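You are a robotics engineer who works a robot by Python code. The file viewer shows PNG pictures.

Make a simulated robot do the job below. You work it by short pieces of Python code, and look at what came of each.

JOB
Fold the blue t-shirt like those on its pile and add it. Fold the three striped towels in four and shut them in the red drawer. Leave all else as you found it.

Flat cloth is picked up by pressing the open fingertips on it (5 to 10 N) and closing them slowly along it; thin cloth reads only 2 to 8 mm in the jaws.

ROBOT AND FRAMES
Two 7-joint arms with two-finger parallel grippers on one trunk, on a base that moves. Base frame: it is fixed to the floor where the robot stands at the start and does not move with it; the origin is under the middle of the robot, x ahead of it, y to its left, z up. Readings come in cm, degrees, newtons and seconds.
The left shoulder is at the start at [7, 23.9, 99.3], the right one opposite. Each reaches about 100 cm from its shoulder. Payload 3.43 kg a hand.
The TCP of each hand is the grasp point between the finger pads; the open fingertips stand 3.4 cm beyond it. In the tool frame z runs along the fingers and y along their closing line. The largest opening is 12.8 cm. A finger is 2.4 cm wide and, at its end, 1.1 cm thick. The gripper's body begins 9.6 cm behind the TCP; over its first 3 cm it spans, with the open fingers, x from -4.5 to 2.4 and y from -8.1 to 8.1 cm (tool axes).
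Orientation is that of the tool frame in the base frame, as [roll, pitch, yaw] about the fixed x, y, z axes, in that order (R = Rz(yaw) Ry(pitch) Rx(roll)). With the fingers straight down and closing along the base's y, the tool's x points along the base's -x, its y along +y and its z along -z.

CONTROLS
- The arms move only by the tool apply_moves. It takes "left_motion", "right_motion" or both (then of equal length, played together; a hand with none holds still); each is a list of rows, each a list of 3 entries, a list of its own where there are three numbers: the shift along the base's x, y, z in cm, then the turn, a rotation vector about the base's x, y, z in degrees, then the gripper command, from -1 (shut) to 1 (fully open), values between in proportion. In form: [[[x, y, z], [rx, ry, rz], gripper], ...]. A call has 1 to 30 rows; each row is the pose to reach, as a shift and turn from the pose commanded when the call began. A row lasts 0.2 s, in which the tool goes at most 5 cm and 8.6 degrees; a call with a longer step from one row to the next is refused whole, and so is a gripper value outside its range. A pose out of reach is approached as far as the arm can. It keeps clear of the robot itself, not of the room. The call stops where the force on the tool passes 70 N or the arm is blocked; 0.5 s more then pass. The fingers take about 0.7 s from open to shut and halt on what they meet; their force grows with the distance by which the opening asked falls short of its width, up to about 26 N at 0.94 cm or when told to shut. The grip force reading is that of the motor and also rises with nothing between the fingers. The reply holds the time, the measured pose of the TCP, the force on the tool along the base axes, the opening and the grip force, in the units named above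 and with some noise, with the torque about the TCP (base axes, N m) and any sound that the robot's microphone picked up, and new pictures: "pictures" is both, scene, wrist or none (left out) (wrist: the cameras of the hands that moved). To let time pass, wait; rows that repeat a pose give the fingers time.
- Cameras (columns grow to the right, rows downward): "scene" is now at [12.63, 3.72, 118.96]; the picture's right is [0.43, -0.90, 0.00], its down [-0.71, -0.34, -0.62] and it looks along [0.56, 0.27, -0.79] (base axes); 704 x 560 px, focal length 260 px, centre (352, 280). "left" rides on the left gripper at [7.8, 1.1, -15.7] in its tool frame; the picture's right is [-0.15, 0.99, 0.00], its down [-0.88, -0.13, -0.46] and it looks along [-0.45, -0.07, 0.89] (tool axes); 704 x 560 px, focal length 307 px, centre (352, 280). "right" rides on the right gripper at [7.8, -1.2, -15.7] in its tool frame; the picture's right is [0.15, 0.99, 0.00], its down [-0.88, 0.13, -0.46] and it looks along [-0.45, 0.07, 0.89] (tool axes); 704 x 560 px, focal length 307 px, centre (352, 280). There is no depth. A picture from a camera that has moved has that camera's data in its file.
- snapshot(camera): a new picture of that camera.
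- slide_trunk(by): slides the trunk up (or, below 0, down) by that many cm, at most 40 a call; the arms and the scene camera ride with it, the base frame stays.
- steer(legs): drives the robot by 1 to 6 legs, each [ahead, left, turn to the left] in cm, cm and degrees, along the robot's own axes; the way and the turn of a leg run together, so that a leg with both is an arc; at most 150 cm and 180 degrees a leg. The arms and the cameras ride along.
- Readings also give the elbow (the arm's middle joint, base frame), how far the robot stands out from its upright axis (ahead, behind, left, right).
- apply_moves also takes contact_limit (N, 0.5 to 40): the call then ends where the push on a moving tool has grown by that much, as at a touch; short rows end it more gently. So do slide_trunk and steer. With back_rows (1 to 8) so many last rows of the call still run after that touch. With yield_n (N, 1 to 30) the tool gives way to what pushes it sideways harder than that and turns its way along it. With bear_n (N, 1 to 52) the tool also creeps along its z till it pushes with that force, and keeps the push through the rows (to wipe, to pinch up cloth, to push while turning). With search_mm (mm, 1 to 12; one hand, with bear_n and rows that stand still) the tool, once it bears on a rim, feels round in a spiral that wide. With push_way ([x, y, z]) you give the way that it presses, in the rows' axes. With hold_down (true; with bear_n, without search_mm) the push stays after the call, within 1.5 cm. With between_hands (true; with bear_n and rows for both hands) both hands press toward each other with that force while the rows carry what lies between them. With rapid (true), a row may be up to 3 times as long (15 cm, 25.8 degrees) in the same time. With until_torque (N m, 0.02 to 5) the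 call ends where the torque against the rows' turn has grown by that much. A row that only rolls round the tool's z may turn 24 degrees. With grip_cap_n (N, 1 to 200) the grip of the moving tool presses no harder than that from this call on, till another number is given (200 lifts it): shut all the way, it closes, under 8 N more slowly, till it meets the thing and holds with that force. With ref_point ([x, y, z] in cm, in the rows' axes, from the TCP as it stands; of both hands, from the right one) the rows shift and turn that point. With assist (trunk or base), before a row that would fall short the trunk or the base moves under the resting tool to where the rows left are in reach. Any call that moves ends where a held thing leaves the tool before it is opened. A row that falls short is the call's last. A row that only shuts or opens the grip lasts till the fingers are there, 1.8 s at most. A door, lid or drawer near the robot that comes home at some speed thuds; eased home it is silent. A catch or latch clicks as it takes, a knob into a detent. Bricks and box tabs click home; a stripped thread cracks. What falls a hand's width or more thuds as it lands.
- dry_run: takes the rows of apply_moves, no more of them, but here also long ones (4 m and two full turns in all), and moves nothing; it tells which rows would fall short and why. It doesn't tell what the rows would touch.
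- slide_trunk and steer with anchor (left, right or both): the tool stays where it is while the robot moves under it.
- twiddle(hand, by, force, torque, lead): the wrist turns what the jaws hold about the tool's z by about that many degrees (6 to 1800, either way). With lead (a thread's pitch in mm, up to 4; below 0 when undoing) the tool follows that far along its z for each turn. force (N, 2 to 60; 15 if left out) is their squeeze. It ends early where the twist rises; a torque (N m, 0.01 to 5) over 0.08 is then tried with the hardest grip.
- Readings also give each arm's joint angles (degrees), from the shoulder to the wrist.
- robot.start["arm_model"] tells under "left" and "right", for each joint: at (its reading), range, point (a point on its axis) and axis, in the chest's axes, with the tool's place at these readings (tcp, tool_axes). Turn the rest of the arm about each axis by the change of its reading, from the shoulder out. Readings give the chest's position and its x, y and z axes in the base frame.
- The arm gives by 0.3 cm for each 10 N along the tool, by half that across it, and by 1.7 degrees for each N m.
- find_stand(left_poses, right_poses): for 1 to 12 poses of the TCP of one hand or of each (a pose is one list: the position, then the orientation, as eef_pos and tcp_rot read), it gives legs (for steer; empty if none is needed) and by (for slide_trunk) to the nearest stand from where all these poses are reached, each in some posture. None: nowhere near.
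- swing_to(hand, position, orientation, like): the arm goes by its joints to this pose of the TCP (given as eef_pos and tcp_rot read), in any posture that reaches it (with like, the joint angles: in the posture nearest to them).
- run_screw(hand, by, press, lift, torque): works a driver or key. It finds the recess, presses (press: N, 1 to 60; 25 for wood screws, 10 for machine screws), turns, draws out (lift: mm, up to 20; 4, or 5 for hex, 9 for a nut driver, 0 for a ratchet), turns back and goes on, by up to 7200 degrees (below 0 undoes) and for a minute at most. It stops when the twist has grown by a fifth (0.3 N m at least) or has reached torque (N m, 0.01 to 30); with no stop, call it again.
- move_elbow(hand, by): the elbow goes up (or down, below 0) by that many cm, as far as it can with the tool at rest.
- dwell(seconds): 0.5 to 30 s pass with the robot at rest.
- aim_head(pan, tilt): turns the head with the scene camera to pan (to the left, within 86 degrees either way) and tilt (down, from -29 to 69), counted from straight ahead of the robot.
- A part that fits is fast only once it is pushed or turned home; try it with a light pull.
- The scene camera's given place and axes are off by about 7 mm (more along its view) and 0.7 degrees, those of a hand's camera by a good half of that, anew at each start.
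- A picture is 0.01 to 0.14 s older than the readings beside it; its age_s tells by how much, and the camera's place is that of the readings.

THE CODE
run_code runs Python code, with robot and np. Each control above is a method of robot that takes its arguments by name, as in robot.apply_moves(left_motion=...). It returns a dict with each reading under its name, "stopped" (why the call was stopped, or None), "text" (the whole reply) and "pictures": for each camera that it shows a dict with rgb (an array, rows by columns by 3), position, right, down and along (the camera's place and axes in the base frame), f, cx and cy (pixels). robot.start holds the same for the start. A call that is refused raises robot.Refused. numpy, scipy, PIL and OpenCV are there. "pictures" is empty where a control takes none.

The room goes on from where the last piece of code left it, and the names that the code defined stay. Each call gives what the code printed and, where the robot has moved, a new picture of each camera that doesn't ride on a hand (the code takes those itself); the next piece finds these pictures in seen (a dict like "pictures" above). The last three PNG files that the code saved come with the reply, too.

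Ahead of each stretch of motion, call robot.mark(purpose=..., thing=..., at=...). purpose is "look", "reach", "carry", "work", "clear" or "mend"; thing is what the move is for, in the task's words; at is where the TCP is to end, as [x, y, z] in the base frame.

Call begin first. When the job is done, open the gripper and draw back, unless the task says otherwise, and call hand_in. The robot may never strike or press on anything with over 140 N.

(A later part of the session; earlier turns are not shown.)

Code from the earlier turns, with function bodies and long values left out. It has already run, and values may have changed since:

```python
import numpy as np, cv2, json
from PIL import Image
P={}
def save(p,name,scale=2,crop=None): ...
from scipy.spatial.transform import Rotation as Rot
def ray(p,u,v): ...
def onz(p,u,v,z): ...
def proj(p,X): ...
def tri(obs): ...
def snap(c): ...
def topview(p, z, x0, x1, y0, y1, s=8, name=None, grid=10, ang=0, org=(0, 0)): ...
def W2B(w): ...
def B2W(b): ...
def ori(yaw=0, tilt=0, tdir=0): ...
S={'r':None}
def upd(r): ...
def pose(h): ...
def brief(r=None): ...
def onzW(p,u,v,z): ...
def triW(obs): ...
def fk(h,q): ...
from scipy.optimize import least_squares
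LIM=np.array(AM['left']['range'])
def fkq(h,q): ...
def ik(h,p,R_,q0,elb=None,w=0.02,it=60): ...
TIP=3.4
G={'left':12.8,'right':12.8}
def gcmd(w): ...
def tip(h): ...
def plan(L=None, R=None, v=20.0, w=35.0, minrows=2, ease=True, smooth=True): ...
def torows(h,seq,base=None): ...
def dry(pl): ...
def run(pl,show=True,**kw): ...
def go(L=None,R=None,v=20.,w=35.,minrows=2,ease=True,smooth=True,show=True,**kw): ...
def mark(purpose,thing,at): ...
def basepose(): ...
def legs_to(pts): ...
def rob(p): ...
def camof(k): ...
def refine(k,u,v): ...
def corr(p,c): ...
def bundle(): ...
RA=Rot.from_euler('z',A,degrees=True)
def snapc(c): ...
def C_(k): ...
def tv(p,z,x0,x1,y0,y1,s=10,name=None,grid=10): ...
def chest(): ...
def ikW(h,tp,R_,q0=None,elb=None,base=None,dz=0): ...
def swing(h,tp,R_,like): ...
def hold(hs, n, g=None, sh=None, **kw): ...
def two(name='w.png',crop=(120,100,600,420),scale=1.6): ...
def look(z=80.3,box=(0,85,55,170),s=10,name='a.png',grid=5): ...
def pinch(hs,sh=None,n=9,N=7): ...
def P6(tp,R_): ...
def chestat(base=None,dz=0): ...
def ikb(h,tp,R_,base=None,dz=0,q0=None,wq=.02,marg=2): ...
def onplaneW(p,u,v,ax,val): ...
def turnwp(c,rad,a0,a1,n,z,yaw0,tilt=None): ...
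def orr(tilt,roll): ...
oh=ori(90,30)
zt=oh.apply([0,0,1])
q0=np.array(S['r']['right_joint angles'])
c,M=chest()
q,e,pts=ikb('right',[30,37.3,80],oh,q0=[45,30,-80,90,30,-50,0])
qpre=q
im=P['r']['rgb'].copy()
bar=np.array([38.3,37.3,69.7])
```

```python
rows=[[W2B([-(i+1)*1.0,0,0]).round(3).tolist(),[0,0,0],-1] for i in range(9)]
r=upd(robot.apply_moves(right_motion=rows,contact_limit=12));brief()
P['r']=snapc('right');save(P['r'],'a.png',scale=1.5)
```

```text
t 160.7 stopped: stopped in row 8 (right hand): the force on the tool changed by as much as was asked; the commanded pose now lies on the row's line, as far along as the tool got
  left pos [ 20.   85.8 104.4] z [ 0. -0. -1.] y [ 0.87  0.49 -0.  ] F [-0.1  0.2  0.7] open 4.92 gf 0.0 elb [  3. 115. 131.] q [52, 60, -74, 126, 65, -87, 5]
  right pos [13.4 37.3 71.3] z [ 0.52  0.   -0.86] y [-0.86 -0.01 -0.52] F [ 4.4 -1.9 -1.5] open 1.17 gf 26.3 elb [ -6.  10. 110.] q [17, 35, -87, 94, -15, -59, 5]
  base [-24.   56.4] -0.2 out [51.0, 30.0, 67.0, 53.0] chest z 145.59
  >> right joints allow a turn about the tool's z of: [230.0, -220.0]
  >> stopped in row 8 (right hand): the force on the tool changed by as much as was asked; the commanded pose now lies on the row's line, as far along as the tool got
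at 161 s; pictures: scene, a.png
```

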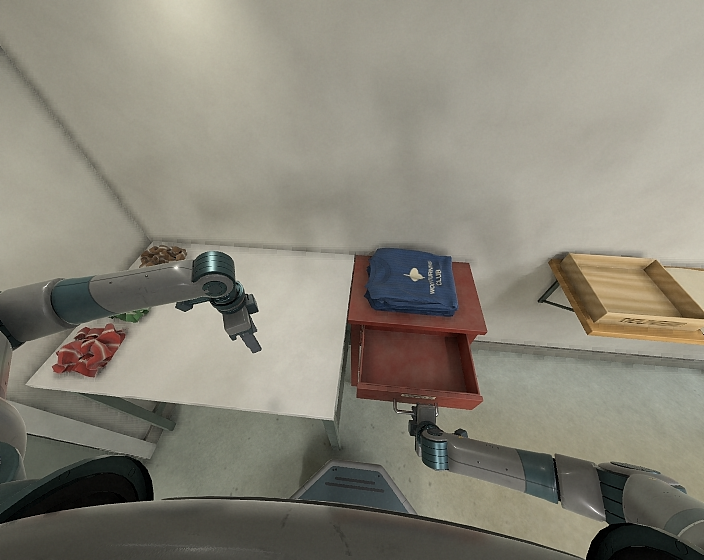

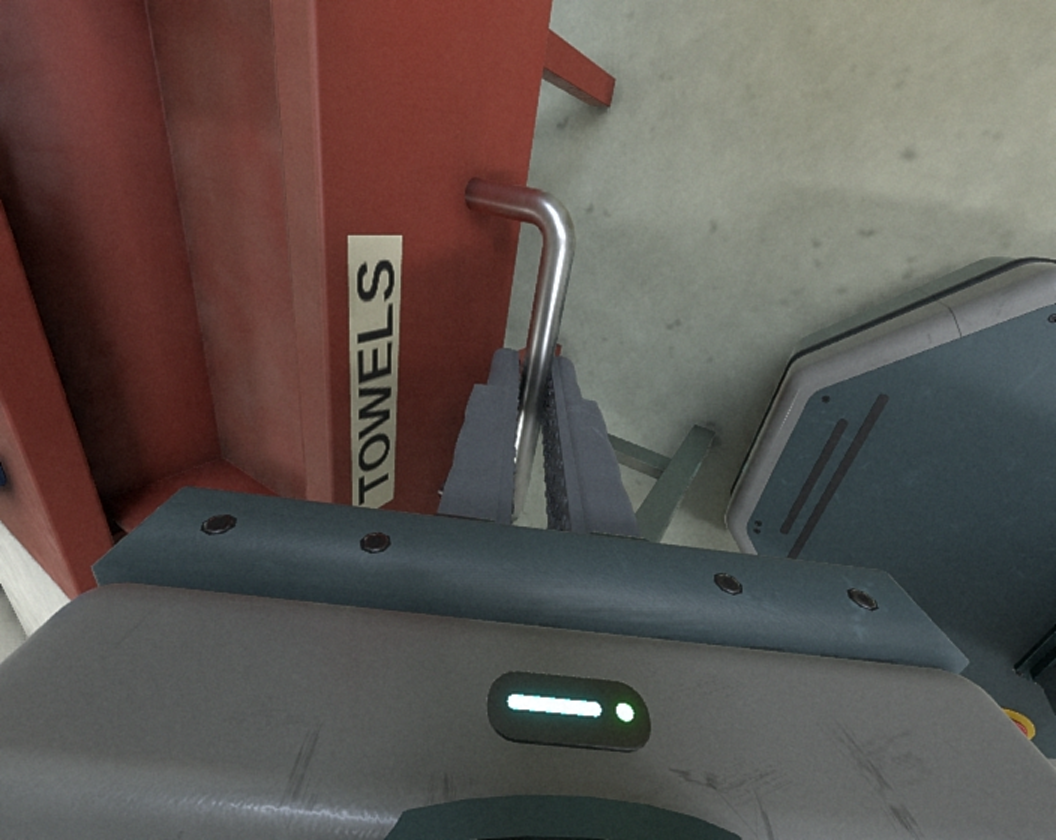

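```python
def simq(h,seq,q0=None,base=None,dz=0,wr=20.):
    # follow a planned tip path with least joint motion, to foresee elbow and joint ends
    c,M=chestat(base,dz);q=np.array(S['r'][h+'_joint angles'] if q0 is None else q0,float);out=[]
    for tp,R_,g in seq:
        p=M.T@(W2B(np.array(tp,float)-R_.apply([0,0,TIP]))-c);Rm=M.T@(RA*R_).as_matrix()
        for k in range(8):
            x,R2,pts,axs=fkq(h,q);e=np.r_[p-x,wr*Rot.from_matrix(Rm@R2.T).as_rotvec()]
            J=np.vstack([np.cross(axs,x-pts).T,wr*axs.T]);W=np.ones(7)
            for _ in range(3):
                dq=W*(J.T@np.linalg.solve((J*W)@J.T+.5*np.eye(6),e))
                bad=((q+np.degrees(dq)>LIM[:,1])|(q+np.degrees(dq)<LIM[:,0]))&(W>0)
                if not bad.any():break
                W[bad]=0
            q=np.clip(q+np.degrees(dq)*min(1,.2/max(1e-9,np.abs(dq).max())),LIM[:,0],LIM[:,1])
        x,R2,pts,_=fkq(h,q);out.append((q.copy(),B2W(M@pts[3]+c),np.linalg.norm(p-x)))
    return out
def simp(pl,**kw):
    for h,s in pl.items():
        o=simq(h,s,**kw);E=np.array([a[1] for a in o]);Q=np.array([a[0] for a in o])
        print('SIM',h,'end q',o[-1][0].round(0),'elb',E[-1].round(0),'elb ymax',E[:,1].max().round(0),'zmin',E[:,2].min().round(0),'err',max(a[2] for a in o).round(1),'margin',np.minimum(Q-LIM[:,0],LIM[:,1]-Q).min(0).round(0))
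mark('clear','red drawer',[22,36,98])
t0=tip('right')
pl=plan(R=[(t0,None,3.4),(t0-zt*5,None,3.6),([13,36,86],ori(65,18),5),([24,36,98],ori(10,0),5)],L=[([21,86,101],ori(-55),5),([23,86,101],ori(-45),5),([27,86,99],ori(-25),5),([32,86,96],ori(0),5)],v=18,w=38)
simp(pl);dry(pl);run(pl)
```

```text
SIM left end q [ 50.  48. -68. 100.  63. -86.  49.] elb [  8. 109. 127.] elb ymax 115.0 zmin 127.0 err 0.0 margin [116.  71.  73.  19.  98.  27. 123.]
SIM right end q [  32.   33.  -46.  117.   48. -111.   46.] elb [  4.  11. 115.] elb ymax 11.0 zmin 110.0 err 0.0 margin [ 82.  56.  59.  13. 116.   4. 126.]
DRY 16 every row is in reach
t 165.8 stopped: None
  left pos [32.2 86.  99.4] z [-0. -0. -1.] y [-0.  1.  0.] F [-1.2 -0.6  0.4] open 4.92 gf 0.1 elb [  8. 109. 126.] q [50, 48, -67, 101, 63, -87, 49]
  right pos [ 24.   36.  101.4] z [-0.    0.02 -1.  ] y [-0.17  0.99  0.02] F [-0.   0.1  0.2] open 4.89 gf 0.1 elb [  6.   7. 120.] q [39, 39, -57, 118, 55, -102, 54]
  base [-24.   56.4] -0.2 out [62.0, 30.0, 62.0, 57.0] chest z 145.59
  >> left joints allow a turn about the tool's z of: [230.0, -150.0]
  >> right joints allow a turn about the tool's z of: [130.0, -240.0]
at 166 s; pictures: scene
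```

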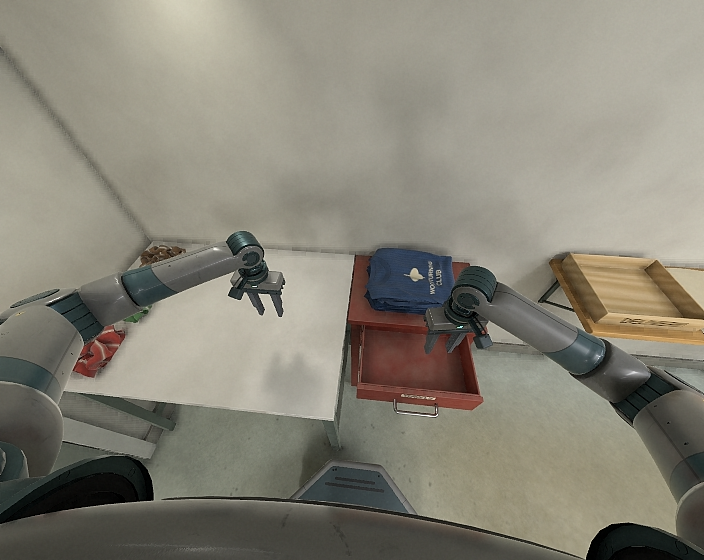

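```python
mark('reach','red striped towel',[31,143,82])
r=upd(robot.steer(legs=legs_to([(-24.5,93.5,0)])))
r=upd(robot.aim_head(pan=18,tilt=52));brief()
P['s5']=snap('scene');P['l5']=snap('left')
a=tv(C_('s5'),82,5,80,130,168,s=15,grid=5);b=tv(C_('l5'),82,5,80,130,168,s=15,grid=5)
Image.fromarray(np.hstack([a,b])).save('a.png');save(P['l5'],'b.png')
```

```text
t 169.5 stopped: None
  left pos [ 31.8 123.2  99.4] z [-0. -0. -1.] y [-0.  1. -0.] F [ 0.  -0.6  0. ] open 4.92 gf 0.0 elb [  7. 147. 126.] q [50, 48, -67, 101, 63, -87, 49]
  right pos [ 23.5  73.  101.3] z [-0.    0.02 -1.  ] y [-0.17  0.99  0.02] F [-0.2 -0.   0.6] open 4.89 gf 0.0 elb [  6.  44. 120.] q [39, 39, -57, 118, 55, -102, 53]
  base [-24.8  93.3] -0.2 out [62.0, 30.0, 62.0, 57.0] chest z 145.59
at 169 s; pictures: scene, a.png, b.png
```

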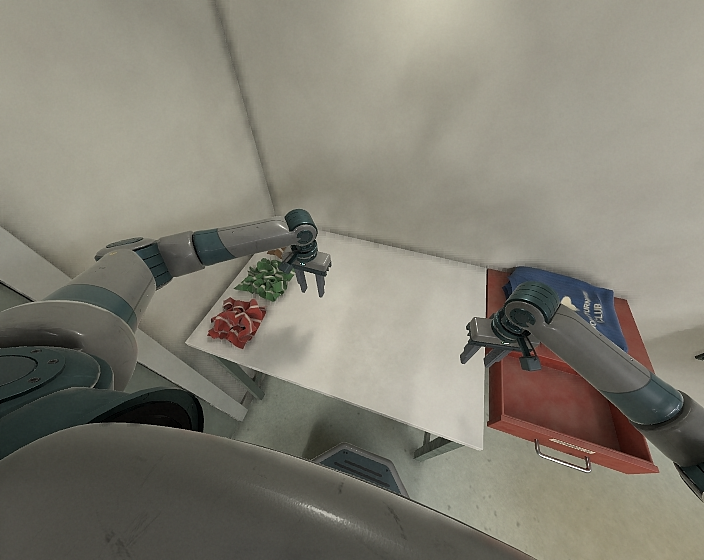

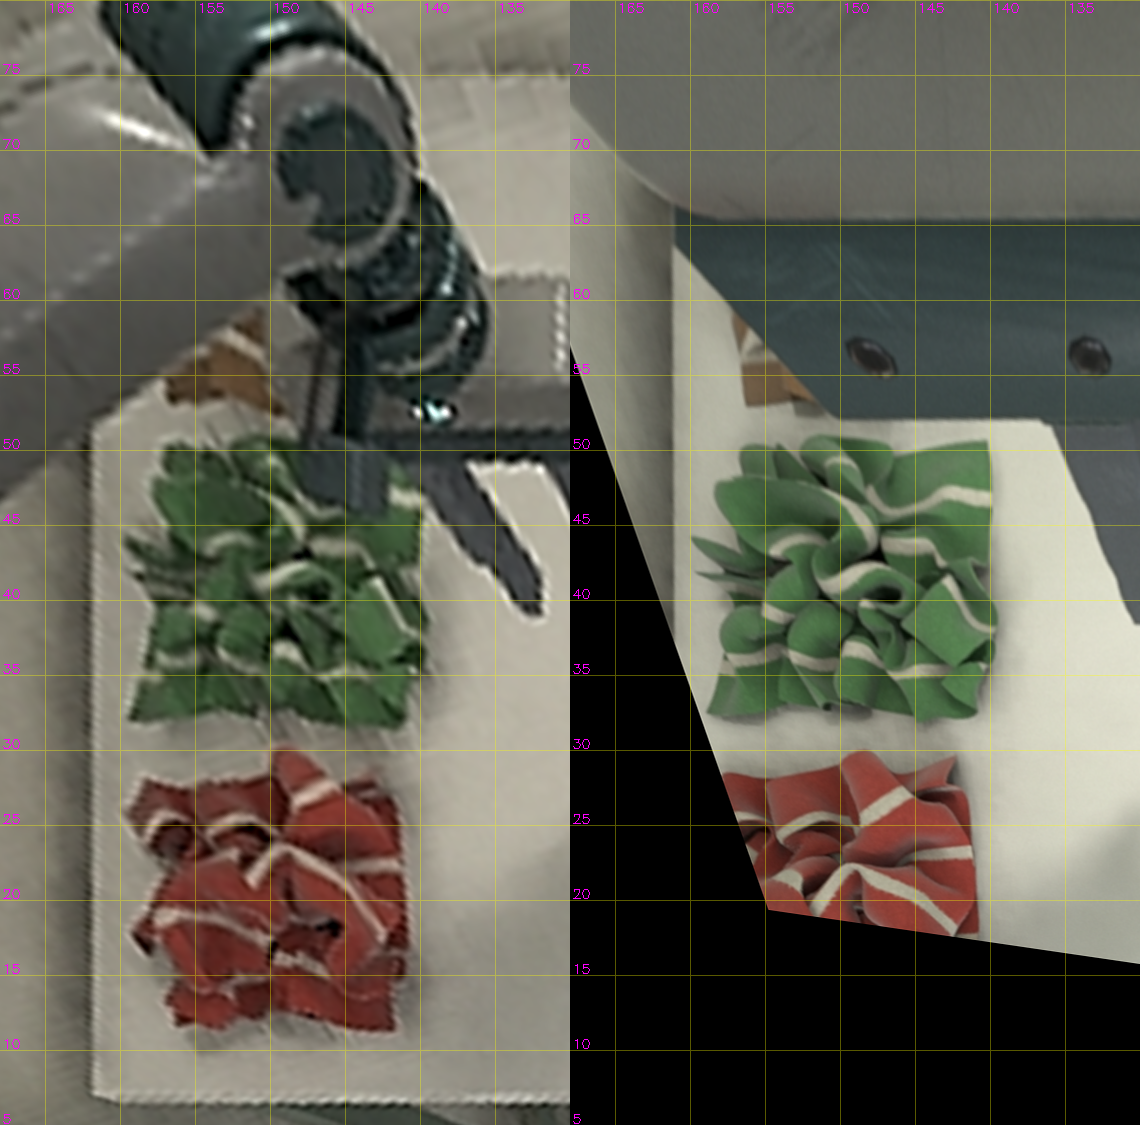

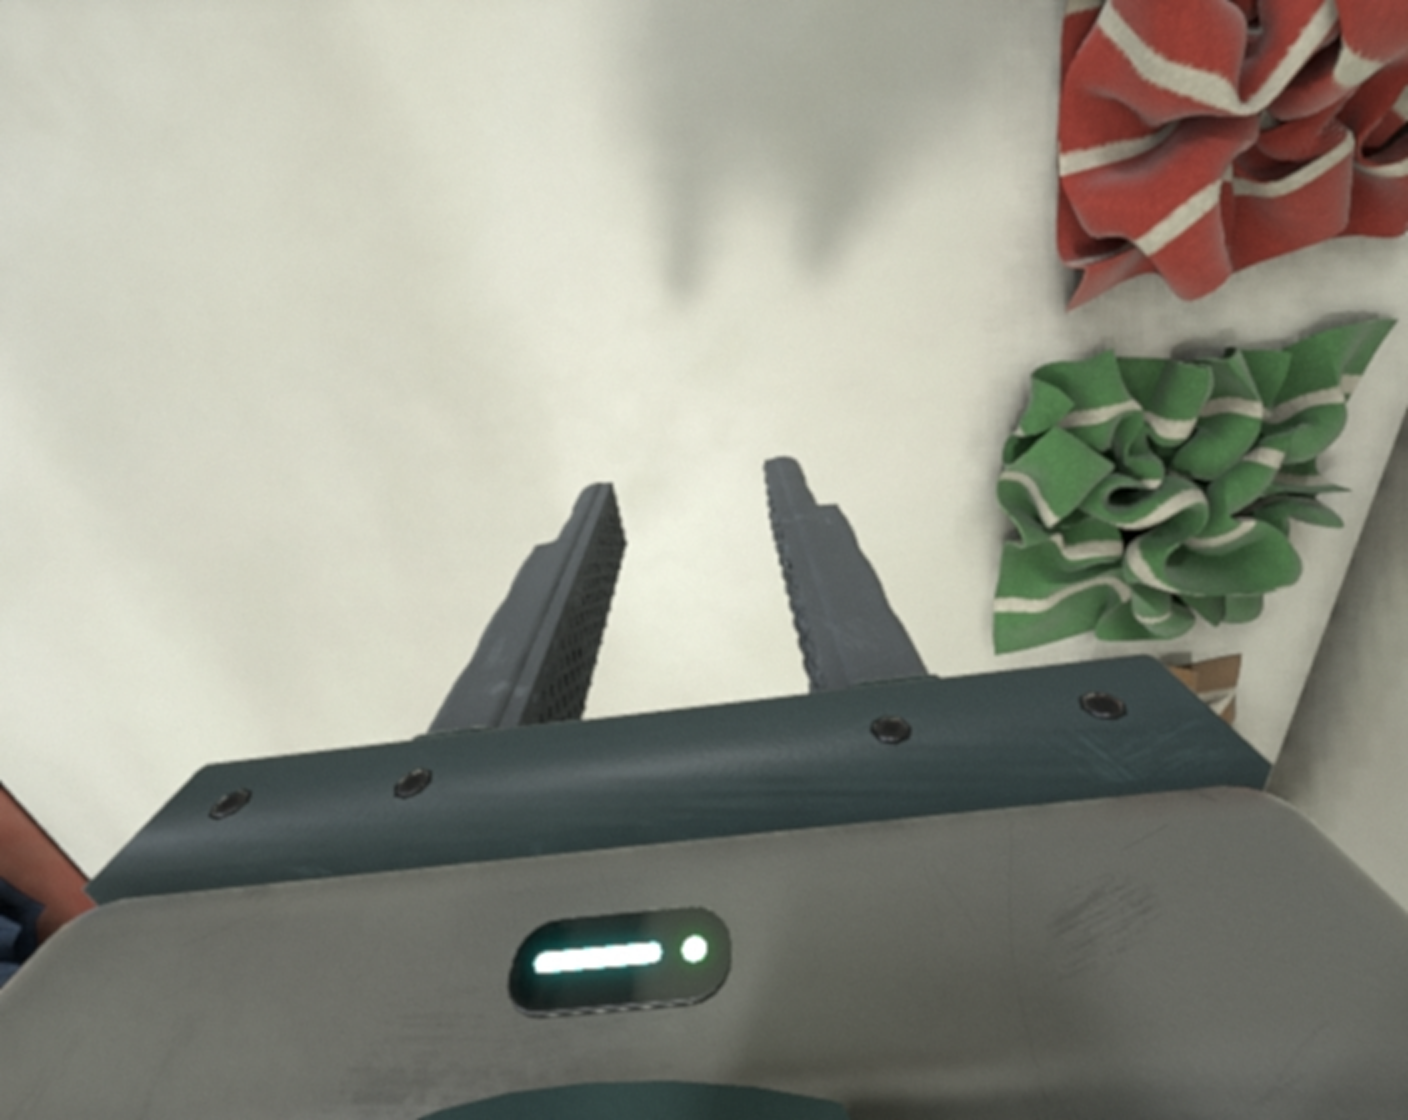

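```python
def avg(c,n=4):
    ps=[snapc(c) for _ in range(n)];p=dict(ps[0]);p['rgb']=np.mean([q['rgb'] for q in ps],0).round().astype(np.uint8);return p
def zoom(p,cW,half,out=700,gain=1.):
    u,v=proj(p,W2B(cW));x0,y0=int(u-half),int(v-half);s=out/(2*half)
    M=np.array([[s,0,-x0*s+(s-1)/2],[0,s,-y0*s+(s-1)/2]]);im=cv2.warpAffine(np.ascontiguousarray(p['rgb']),M,(out,out),flags=cv2.INTER_LANCZOS4)
    if gain!=1: im=(255*(im/255.)**(1/gain)).astype(np.uint8)
    st=10 if half<70 else 20
    for x in range((x0//st+1)*st,x0+2*half,st): cv2.line(im,(int((x-x0)*s),0),(int((x-x0)*s),8),(255,255,0),1);cv2.putText(im,str(x),(int((x-x0)*s)-12,20),0,.38,(0,0,255),1)
    for y in range((y0//st+1)*st,y0+2*half,st): cv2.line(im,(0,int((y-y0)*s)),(8,int((y-y0)*s)),(255,255,0),1);cv2.putText(im,str(y),(9,int((y-y0)*s)+4),0,.38,(0,0,255),1)
    return im
def sv(name,*ims): Image.fromarray(np.hstack(ims)).save(name)
P['sa']=avg('scene');P['la']=avg('left')
sv('a.png',zoom(C_('s4'),[20,151,82],50,gain=1.2),zoom(P['sa'],[20,151,82],40,gain=1.2))
sv('b.png',zoom(P['la'],[26,148,82],90,gain=1.2),zoom(P['la'],[41,148,82],100,gain=1.2))
sv('c.png',zoom(C_('s0'),[20,151,82],45,gain=1.2),zoom(C_('s3'),[20,151,82],40,gain=1.2))
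```

```text
at 169 s; pictures: a.png, b.png, c.png
```

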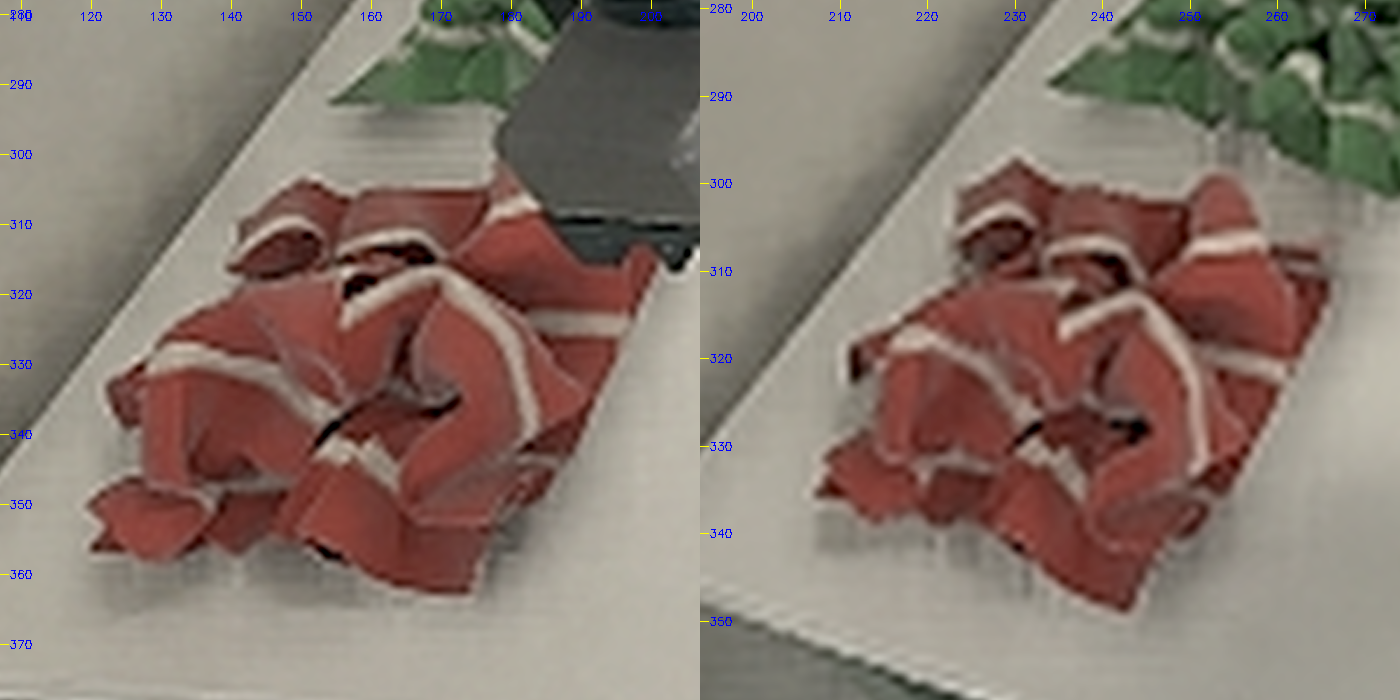

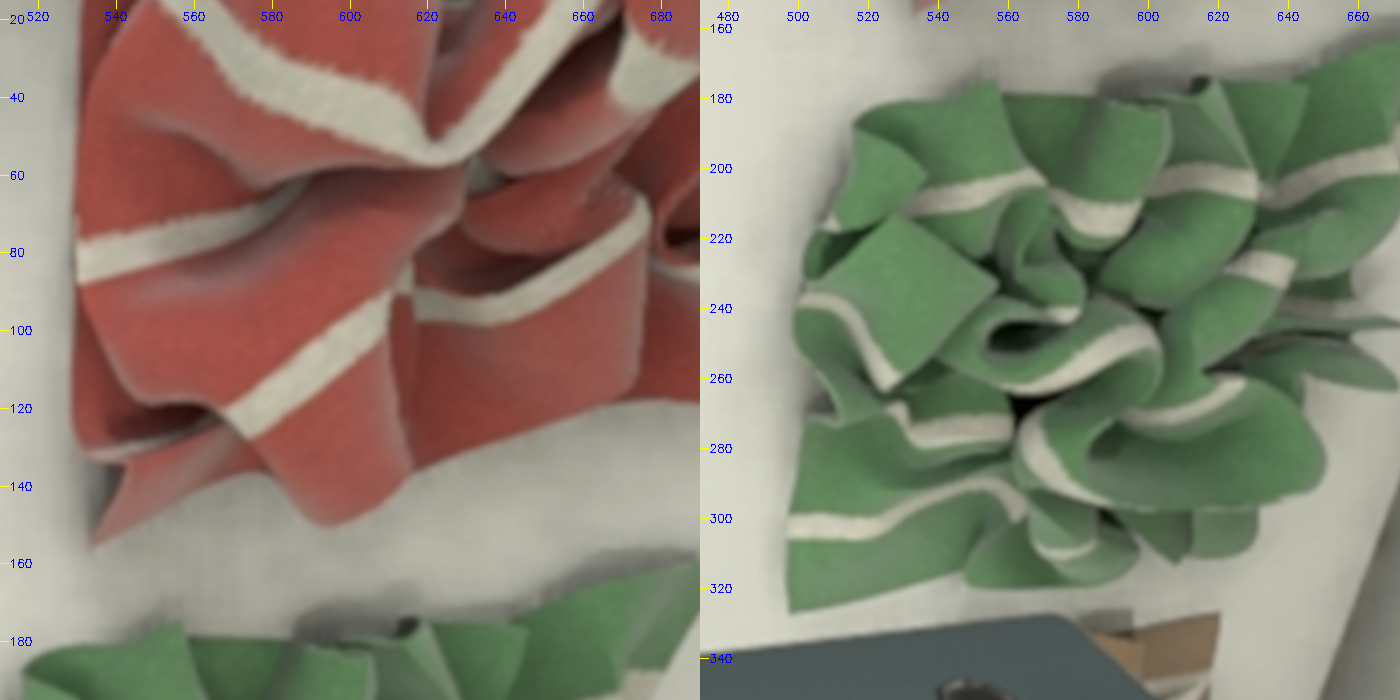

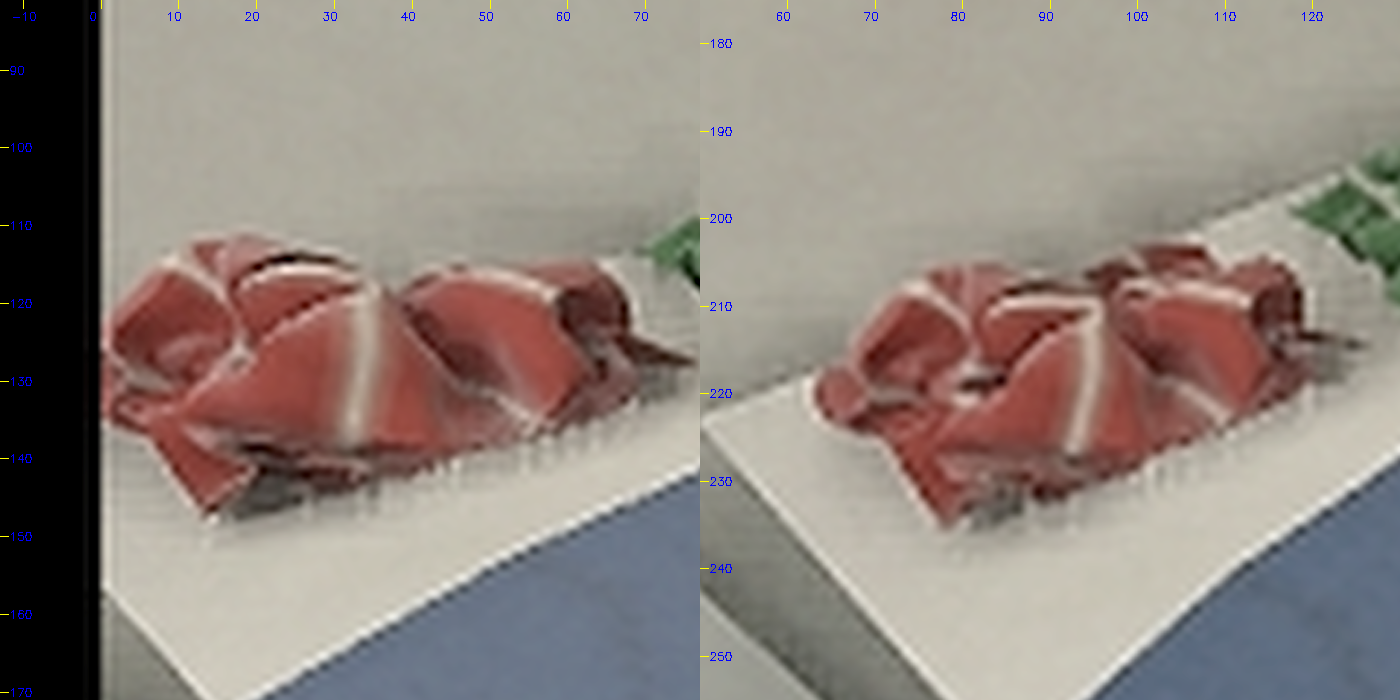

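```python
print('B',triW([(C_('s4'),174.5,363),(P['sa'],243,349.3),(C_('s0'),13.5,147.8),(C_('s3'),78,235.5)]))
print('B edge',triW([(C_('s4'),176.5,353),(C_('s0'),20,141),(C_('s3'),81,230)]))
print('A',triW([(P['la'],533,156),(C_('s0'),77,127.5),(C_('s3'),126,214.3),(P['sa'],266,306.3)]))
print('greenA',triW([(P['la'],497.5,327),(C_('s4'),196,262)])[0],onzW(P['la'],497.5,327,80.5))
pl=plan(L=[([20,137,92],ori(-15),3.6),([13.8,143.9,86],ori(-30),3.6),([13.8,143.9,81],None,3.6),([16,138,84],ori(-20),0),([28,108,83],ori(0),0)],v=16)
simp(pl);dry(pl)
```

```text
B (array([ 11.8, 142.5,  80.3]), [0.06, 0.08, 0.1, 0.16])
B edge (array([ 14. , 142.5,  81.6]), [0.15, 0.33, 0.35])
A (array([ 29.8, 143.6,  80.3]), [0.42, 0.16, 0.1, 0.48])
greenA [ 22.1 125.5 112.6] [ 51.7 140.9  80.5]
SIM left end q [ 40.  29. -71.  92.  47. -83.  58.] elb [  9. 135. 116.] elb ymax 158.0 zmin 116.0 err 0.0 margin [ 94.  52.  72.  34. 100.  29. 114.]
DRY 26 every row is in reach
at 169 s; pictures: scene
```

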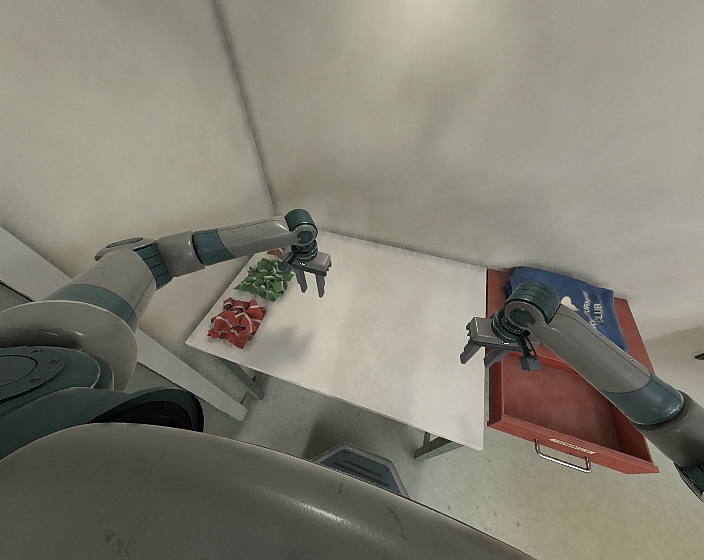

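```python
def lower(h,q,dzz,base=None,dz=0):
    q=np.array(q,float);x0,R0,p0,_=fkq(h,q);tz=p0[3][2]+dzz
    def f(qq):
        x,R2,pp,_=fkq(h,qq);return np.r_[x-x0,20*Rot.from_matrix(R0@R2.T).as_rotvec(),.3*(pp[3][2]-tz)]
    return least_squares(f,np.clip(q,LIM[:,0]+.1,LIM[:,1]-.1),bounds=(LIM[:,0],LIM[:,1])).x
seq=plan(L=[([20,137,92],ori(-15),3.6),([13.8,143.9,86],ori(-30),3.6),([13.8,143.9,81],None,3.6),([16,138,84],ori(-20),0),([28,105,83],ori(0),0),([29,140,90],ori(30),0),([29,144,81],ori(30),0)],v=16)
for d in (0,-6,-10):
    q=lower('left',S['r']['left_joint angles'],d);print(d,q.round(0));simp(seq,q0=q)
for b in [(-25,86,0),(-25,82,0),(-22,90,-12)]:
    print(b);simp(seq,base=b)
```

```text
0 [ 50.  48. -67. 101.  63. -87.  49.]
SIM left end q [ 32.  53. -57.  73.  64. -66.  46.] elb [ -1. 150. 123.] elb ymax 158.0 zmin 116.0 err 0.0 margin [ 94.  49.  72.  34. 100.  29. 108.]
-6 [ 38.  42. -47. 101.  55. -98.  43.]
SIM left end q [ 21.  46. -32.  73.  51. -77.  39.] elb [ -3. 146. 118.] elb ymax 157.0 zmin 111.0 err 0.0 margin [ 76.  44.  93.  34. 104.  18. 118.]
-10 [  31.   36.  -35.  101.   48. -105.   37.]
SIM left end q [ 17.  39. -17.  73.  42. -84.  32.] elb [ -4. 143. 114.] elb ymax 155.0 zmin 108.0 err 0.0 margin [ 64.  39. 104.  34. 107.  10. 126.]
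(-25, 86, 0)
SIM left end q [ 34.  54. -57.  62.  70. -63.  34.] elb [ -1. 143. 124.] elb ymax 151.0 zmin 117.0 err 0.0 margin [ 93.  56.  74.  41.  93.  32. 113.]
(-25, 82, 0)
SIM left end q [ 36.  54. -58.  55.  74. -62.  26.] elb [  0. 139. 125.] elb ymax 147.0 zmin 119.0 err 0.0 margin [ 93.  61.  75.  45.  87.  34. 117.]
(-22, 90, -12)
SIM left end q [ 19.  72. -61.  80.  76. -47.  50.] elb [  5. 149. 131.] elb ymax 153.0 zmin 119.0 err 0.0 margin [81. 55. 67. 28. 88. 36. 99.]
at 169 s; pictures: none, as the robot has not moved
```

```python
mark('reach','red striped towel',[13.5,144,80.3])
r=upd(robot.steer(legs=legs_to([(-25,84,0)])))
pl=plan(L=[([21,134,94],ori(-15),3.6),([13.3,143.8,86.5],ori(-30),3.6)],v=18);simp(pl);run(pl)
def ftips(h):
    p,R_=pose(h);w=S['r'][h+'_opening']/2;t=tip(h);return t,R_,w
def marktips(p,tp,R_,op,col=(0,255,255),im=None):
    im=p['rgb'].copy() if im is None else im
    for s in (-1,1):
        pts=[np.array(tp)+R_.apply([a,s*b,0]) for a,b in ((-1.2,op/2),(1.2,op/2),(1.2,op/2+1.1),(-1.2,op/2+1.1))]
        uv=proj(p,W2B(np.array(pts)));cv2.polylines(im,[((uv-.5)*16).round().astype(np.int32)],True,col,1,cv2.LINE_AA,4)
    q=dict(p);q['rgb']=im;return q
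P['l']=avg('left',3)
sv('a.png',zoom(marktips(P['l'],[13.3,143.8,80.3],ori(-30),3.6),[14,144,80.5],110,gain=1.2),zoom(P['l'],[18,148,80.5],220,gain=1.2))
```

```text
SIM left end q [ 29.  79. -72.  94.  73. -49. -10.] elb [-11. 149. 136.] elb ymax 149.0 zmin 127.0 err 0.0 margin [ 95.  68.  75.  39.  91.  29. 125.]
t 174.6 stopped: None
  left pos [ 13.3 143.7  89.9] z [-0.  0. -1.] y [ 0.5   0.86 -0.  ] F [-1.1 -0.5  0.6] open 3.72 gf 0.1 elb [-12. 149. 136.] q [27, 79, -70, 95, 73, -50, -10]
  right pos [ 23.5  64.  101.3] z [-0.    0.02 -1.  ] y [-0.17  0.99  0.02] F [-0.2 -0.2  0.3] open 4.89 gf 0.0 elb [  6.  35. 120.] q [39, 39, -57, 117, 55, -102, 53]
  base [-24.2  83.9] 0.1 out [54.0, 30.0, 72.0, 57.0] chest z 145.59
  >> left joints allow a turn about the tool's z of: [160.0, -180.0]
at 175 s; pictures: scene, a.png
```

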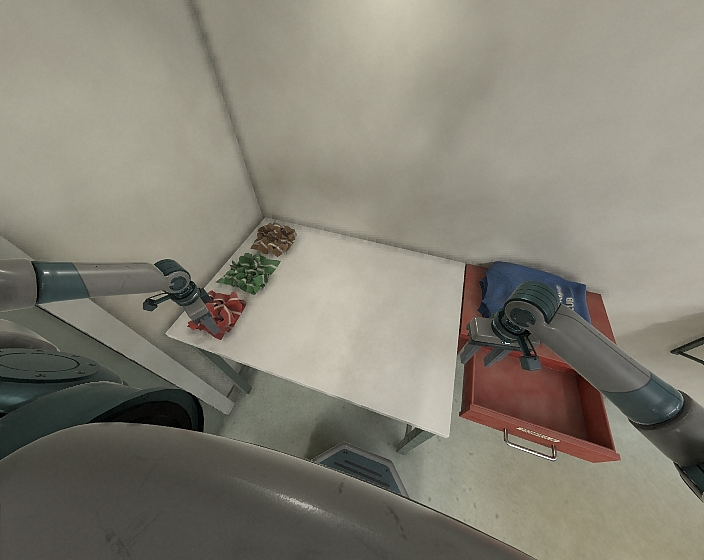

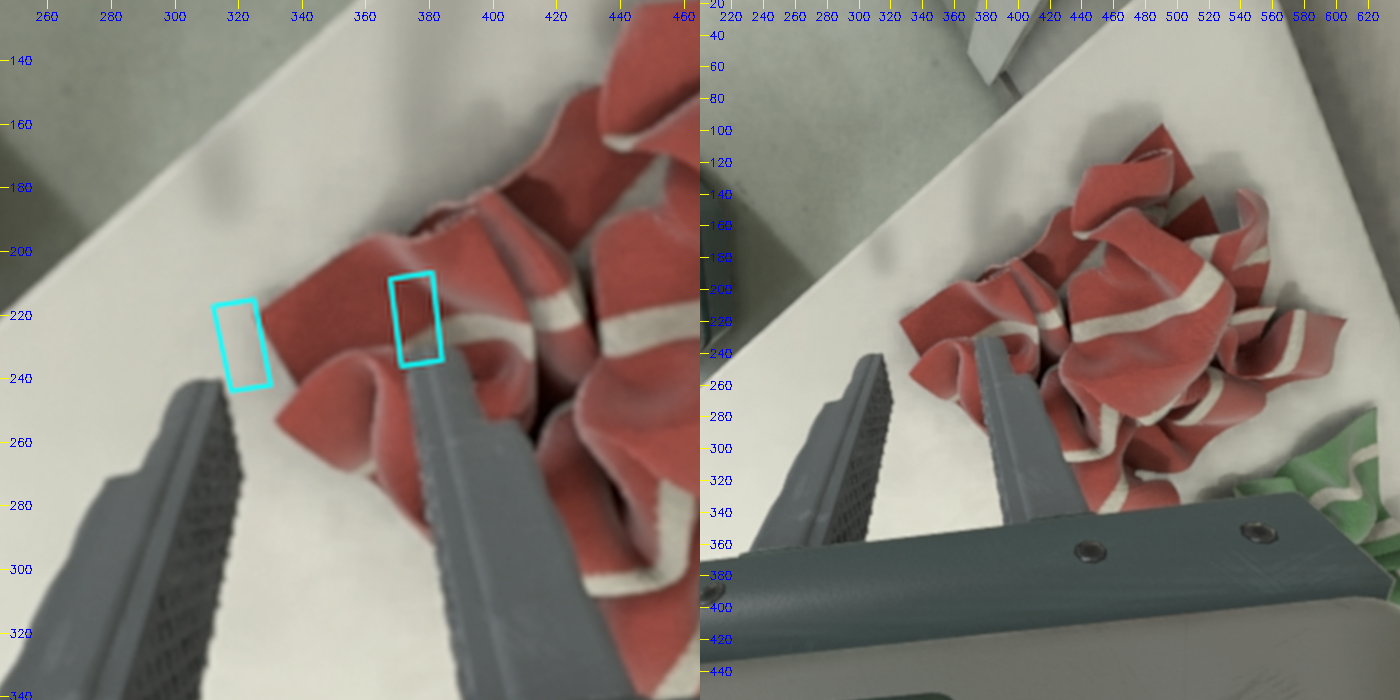

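```python
def pinch(hs,sh=None,n=8,N=7,pre=4):
    for k in range(3):
        hold(hs,pre if k==0 else 2,bear_n=N)
        if all(S['r'][h+'_force'][2]>N*.55 for h in hs): break
    print('touch',{h:tip(h).round(2).tolist() for h in hs},{h:S['r'][h+'_force'] for h in hs})
    m={}
    for h in hs:
        d=np.zeros(3) if sh is None or h not in sh else W2B(sh[h]);g0=G[h]
        m[h+'_motion']=[[(d*min(1,(i+1)/n)).round(3).tolist(),[0,0,0],gcmd(g0*max(0,1-(i+1)/n))] for i in range(n+2)];G[h]=0
    return upd(robot.apply_moves(**m,bear_n=N))
o=ori(-10)
go(L=[([12.9,143.7,80.8],o,3.6)],v=10,show=False)
pinch(['left'],sh={'left':o.apply([0,1.2,0])});brief()
P['l']=snapc('left');sv('a.png',zoom(P['l'],[13,145,80.5],110,gain=1.2))
```

```text
touch {'left': [12.93, 143.76, 80.26]} {'left': [-0.4, -0.9, 6.6]}
t 179.7 stopped: None
  left pos [ 13.2 144.8  83.6] z [ 0.  0. -1.] y [0.17 0.99 0.  ] F [-1.3 -3.1  7.4] open 0.27 gf 26.1 elb [-10. 148. 132.] q [26, 73, -73, 84, 74, -44, 6]
  right pos [ 23.4  63.9 101.3] z [-0.    0.02 -1.  ] y [-0.17  0.99  0.02] F [-0.1 -0.3  0.4] open 4.89 gf 0.1 elb [  6.  35. 120.] q [39, 39, -57, 117, 55, -102, 53]
  base [-24.2  83.9] 0.1 out [54.0, 30.0, 71.0, 57.0] chest z 145.59
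  >> left joints allow a turn about the tool's z of: [180.0, -170.0]
at 180 s; pictures: scene, a.png
```

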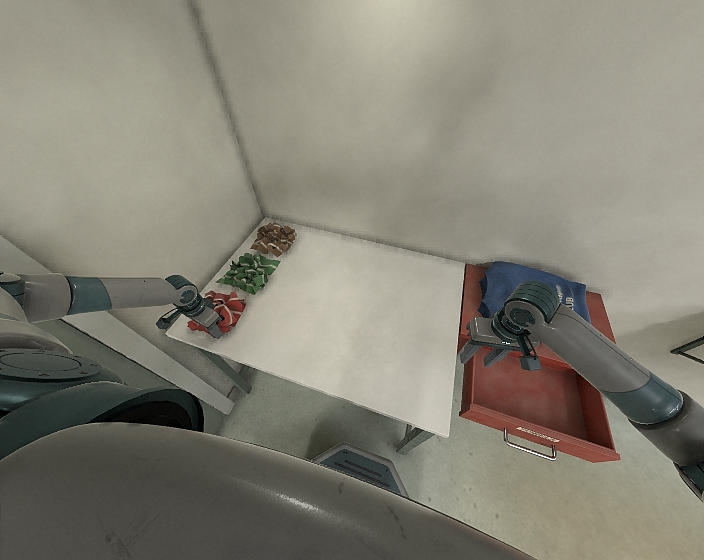

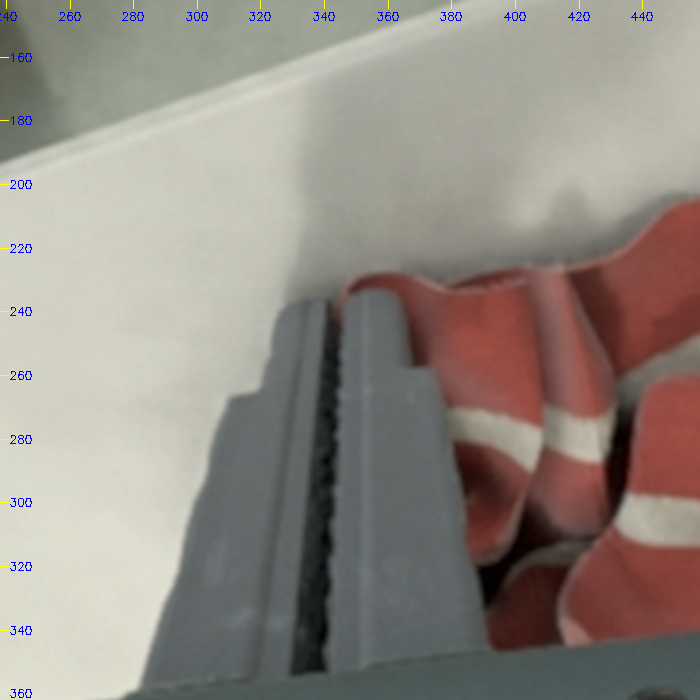

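```python
mark('work','red striped towel',[27,106,82])
pl=plan(L=[([13.6,143,82.5],None,0),([18,128,85],ori(0),0),([27,106,82.5],ori(10),0)],v=16);simp(pl);run(pl)
P['l']=avg('left',2);P['s']=avg('scene',2)
save(P['l'],'b.png',scale=1.6);tv(P['s'],80.6,0,80,85,168,s=12,grid=5,name='a.png')
```

```text
SIM left end q [ 39.  37. -71.  94.  50. -79.  64.] elb [  6. 131. 118.] elb ymax 148.0 zmin 118.0 err 0.0 margin [ 92.  60.  75.  40.  91.  36. 108.]
t 184.1 stopped: None
  left pos [ 26.9 106.   85.7] z [ 0.    0.01 -1.  ] y [-0.17  0.99  0.01] F [-1.1  0.3  0.2] open 0.27 gf 26.1 elb [  6. 131. 118.] q [38, 37, -71, 95, 49, -79, 64]
  right pos [ 23.4  63.9 101.3] z [-0.    0.02 -1.  ] y [-0.17  0.99  0.02] F [ 0.  -0.1  0.3] open 4.89 gf 0.0 elb [  6.  35. 120.] q [39, 39, -57, 118, 55, -102, 53]
  base [-24.2  83.9] 0.1 out [57.0, 30.0, 56.0, 57.0] chest z 145.56
  >> left joints allow a turn about the tool's z of: [260.0, -170.0]
at 185 s; pictures: scene, b.png, a.png
```

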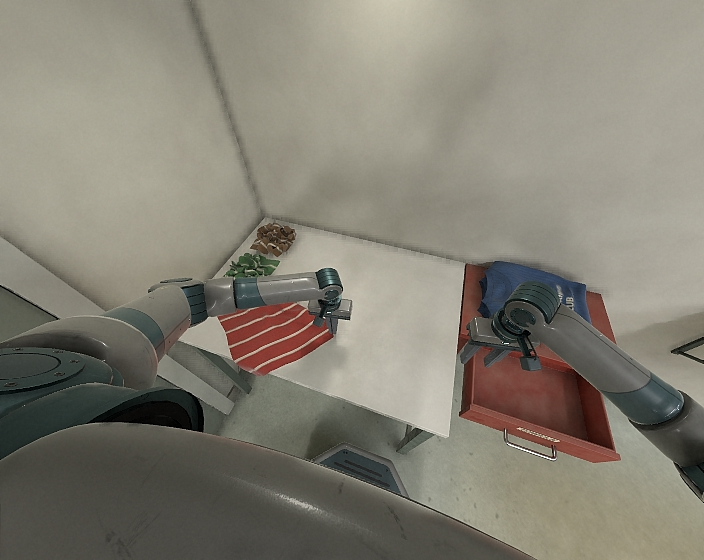

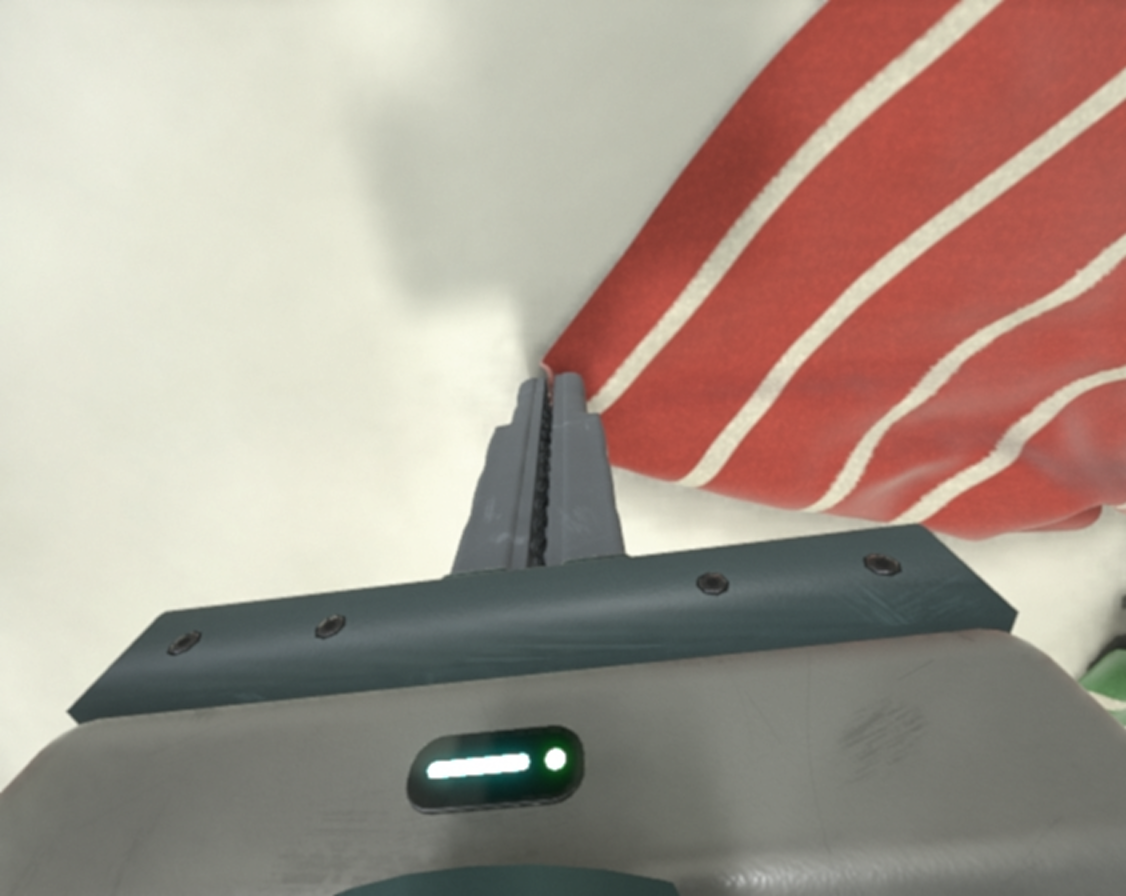

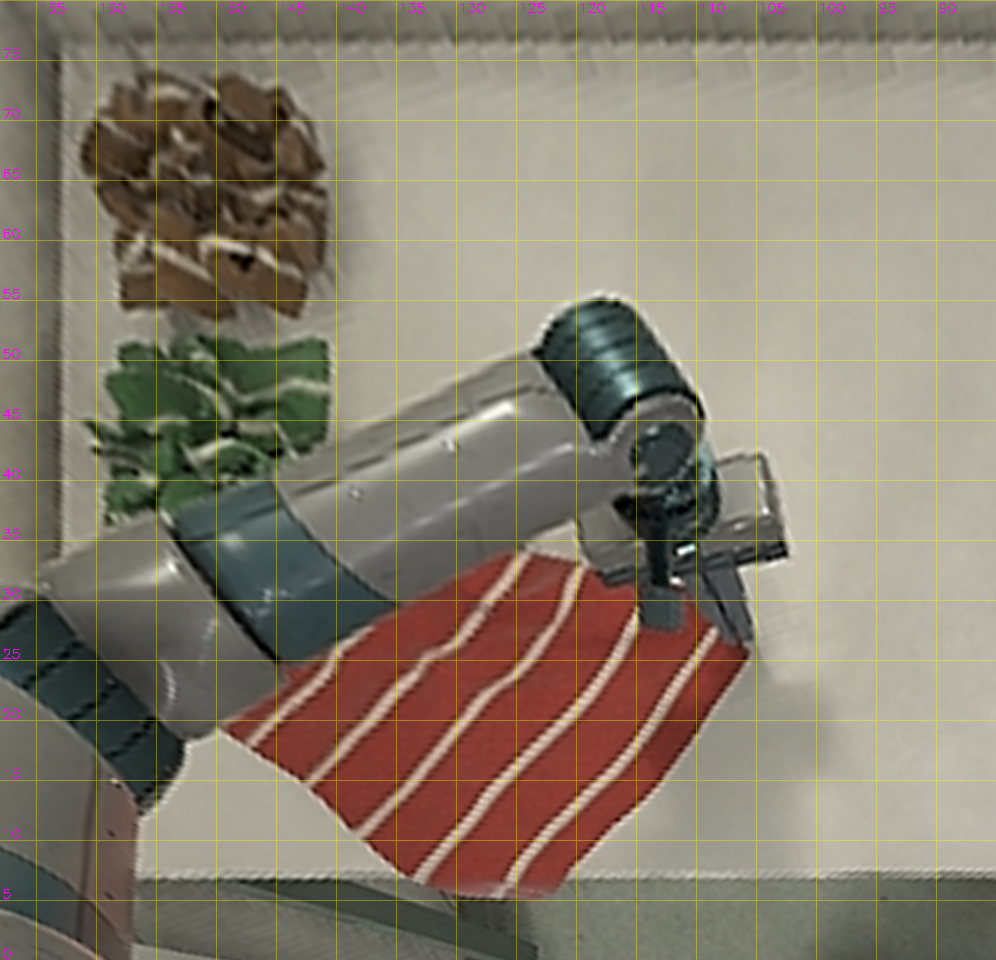

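```python
save(P['l'],'b.png',scale=5,crop=(480,180,704,400))
tv(P['l'],80.6,5,55,98,150,s=18,grid=5,name='a.png')
P['r']=snapc('right');save(P['r'],'c.png',scale=1.5)
```

```text
at 185 s; pictures: b.png, a.png, c.png
```

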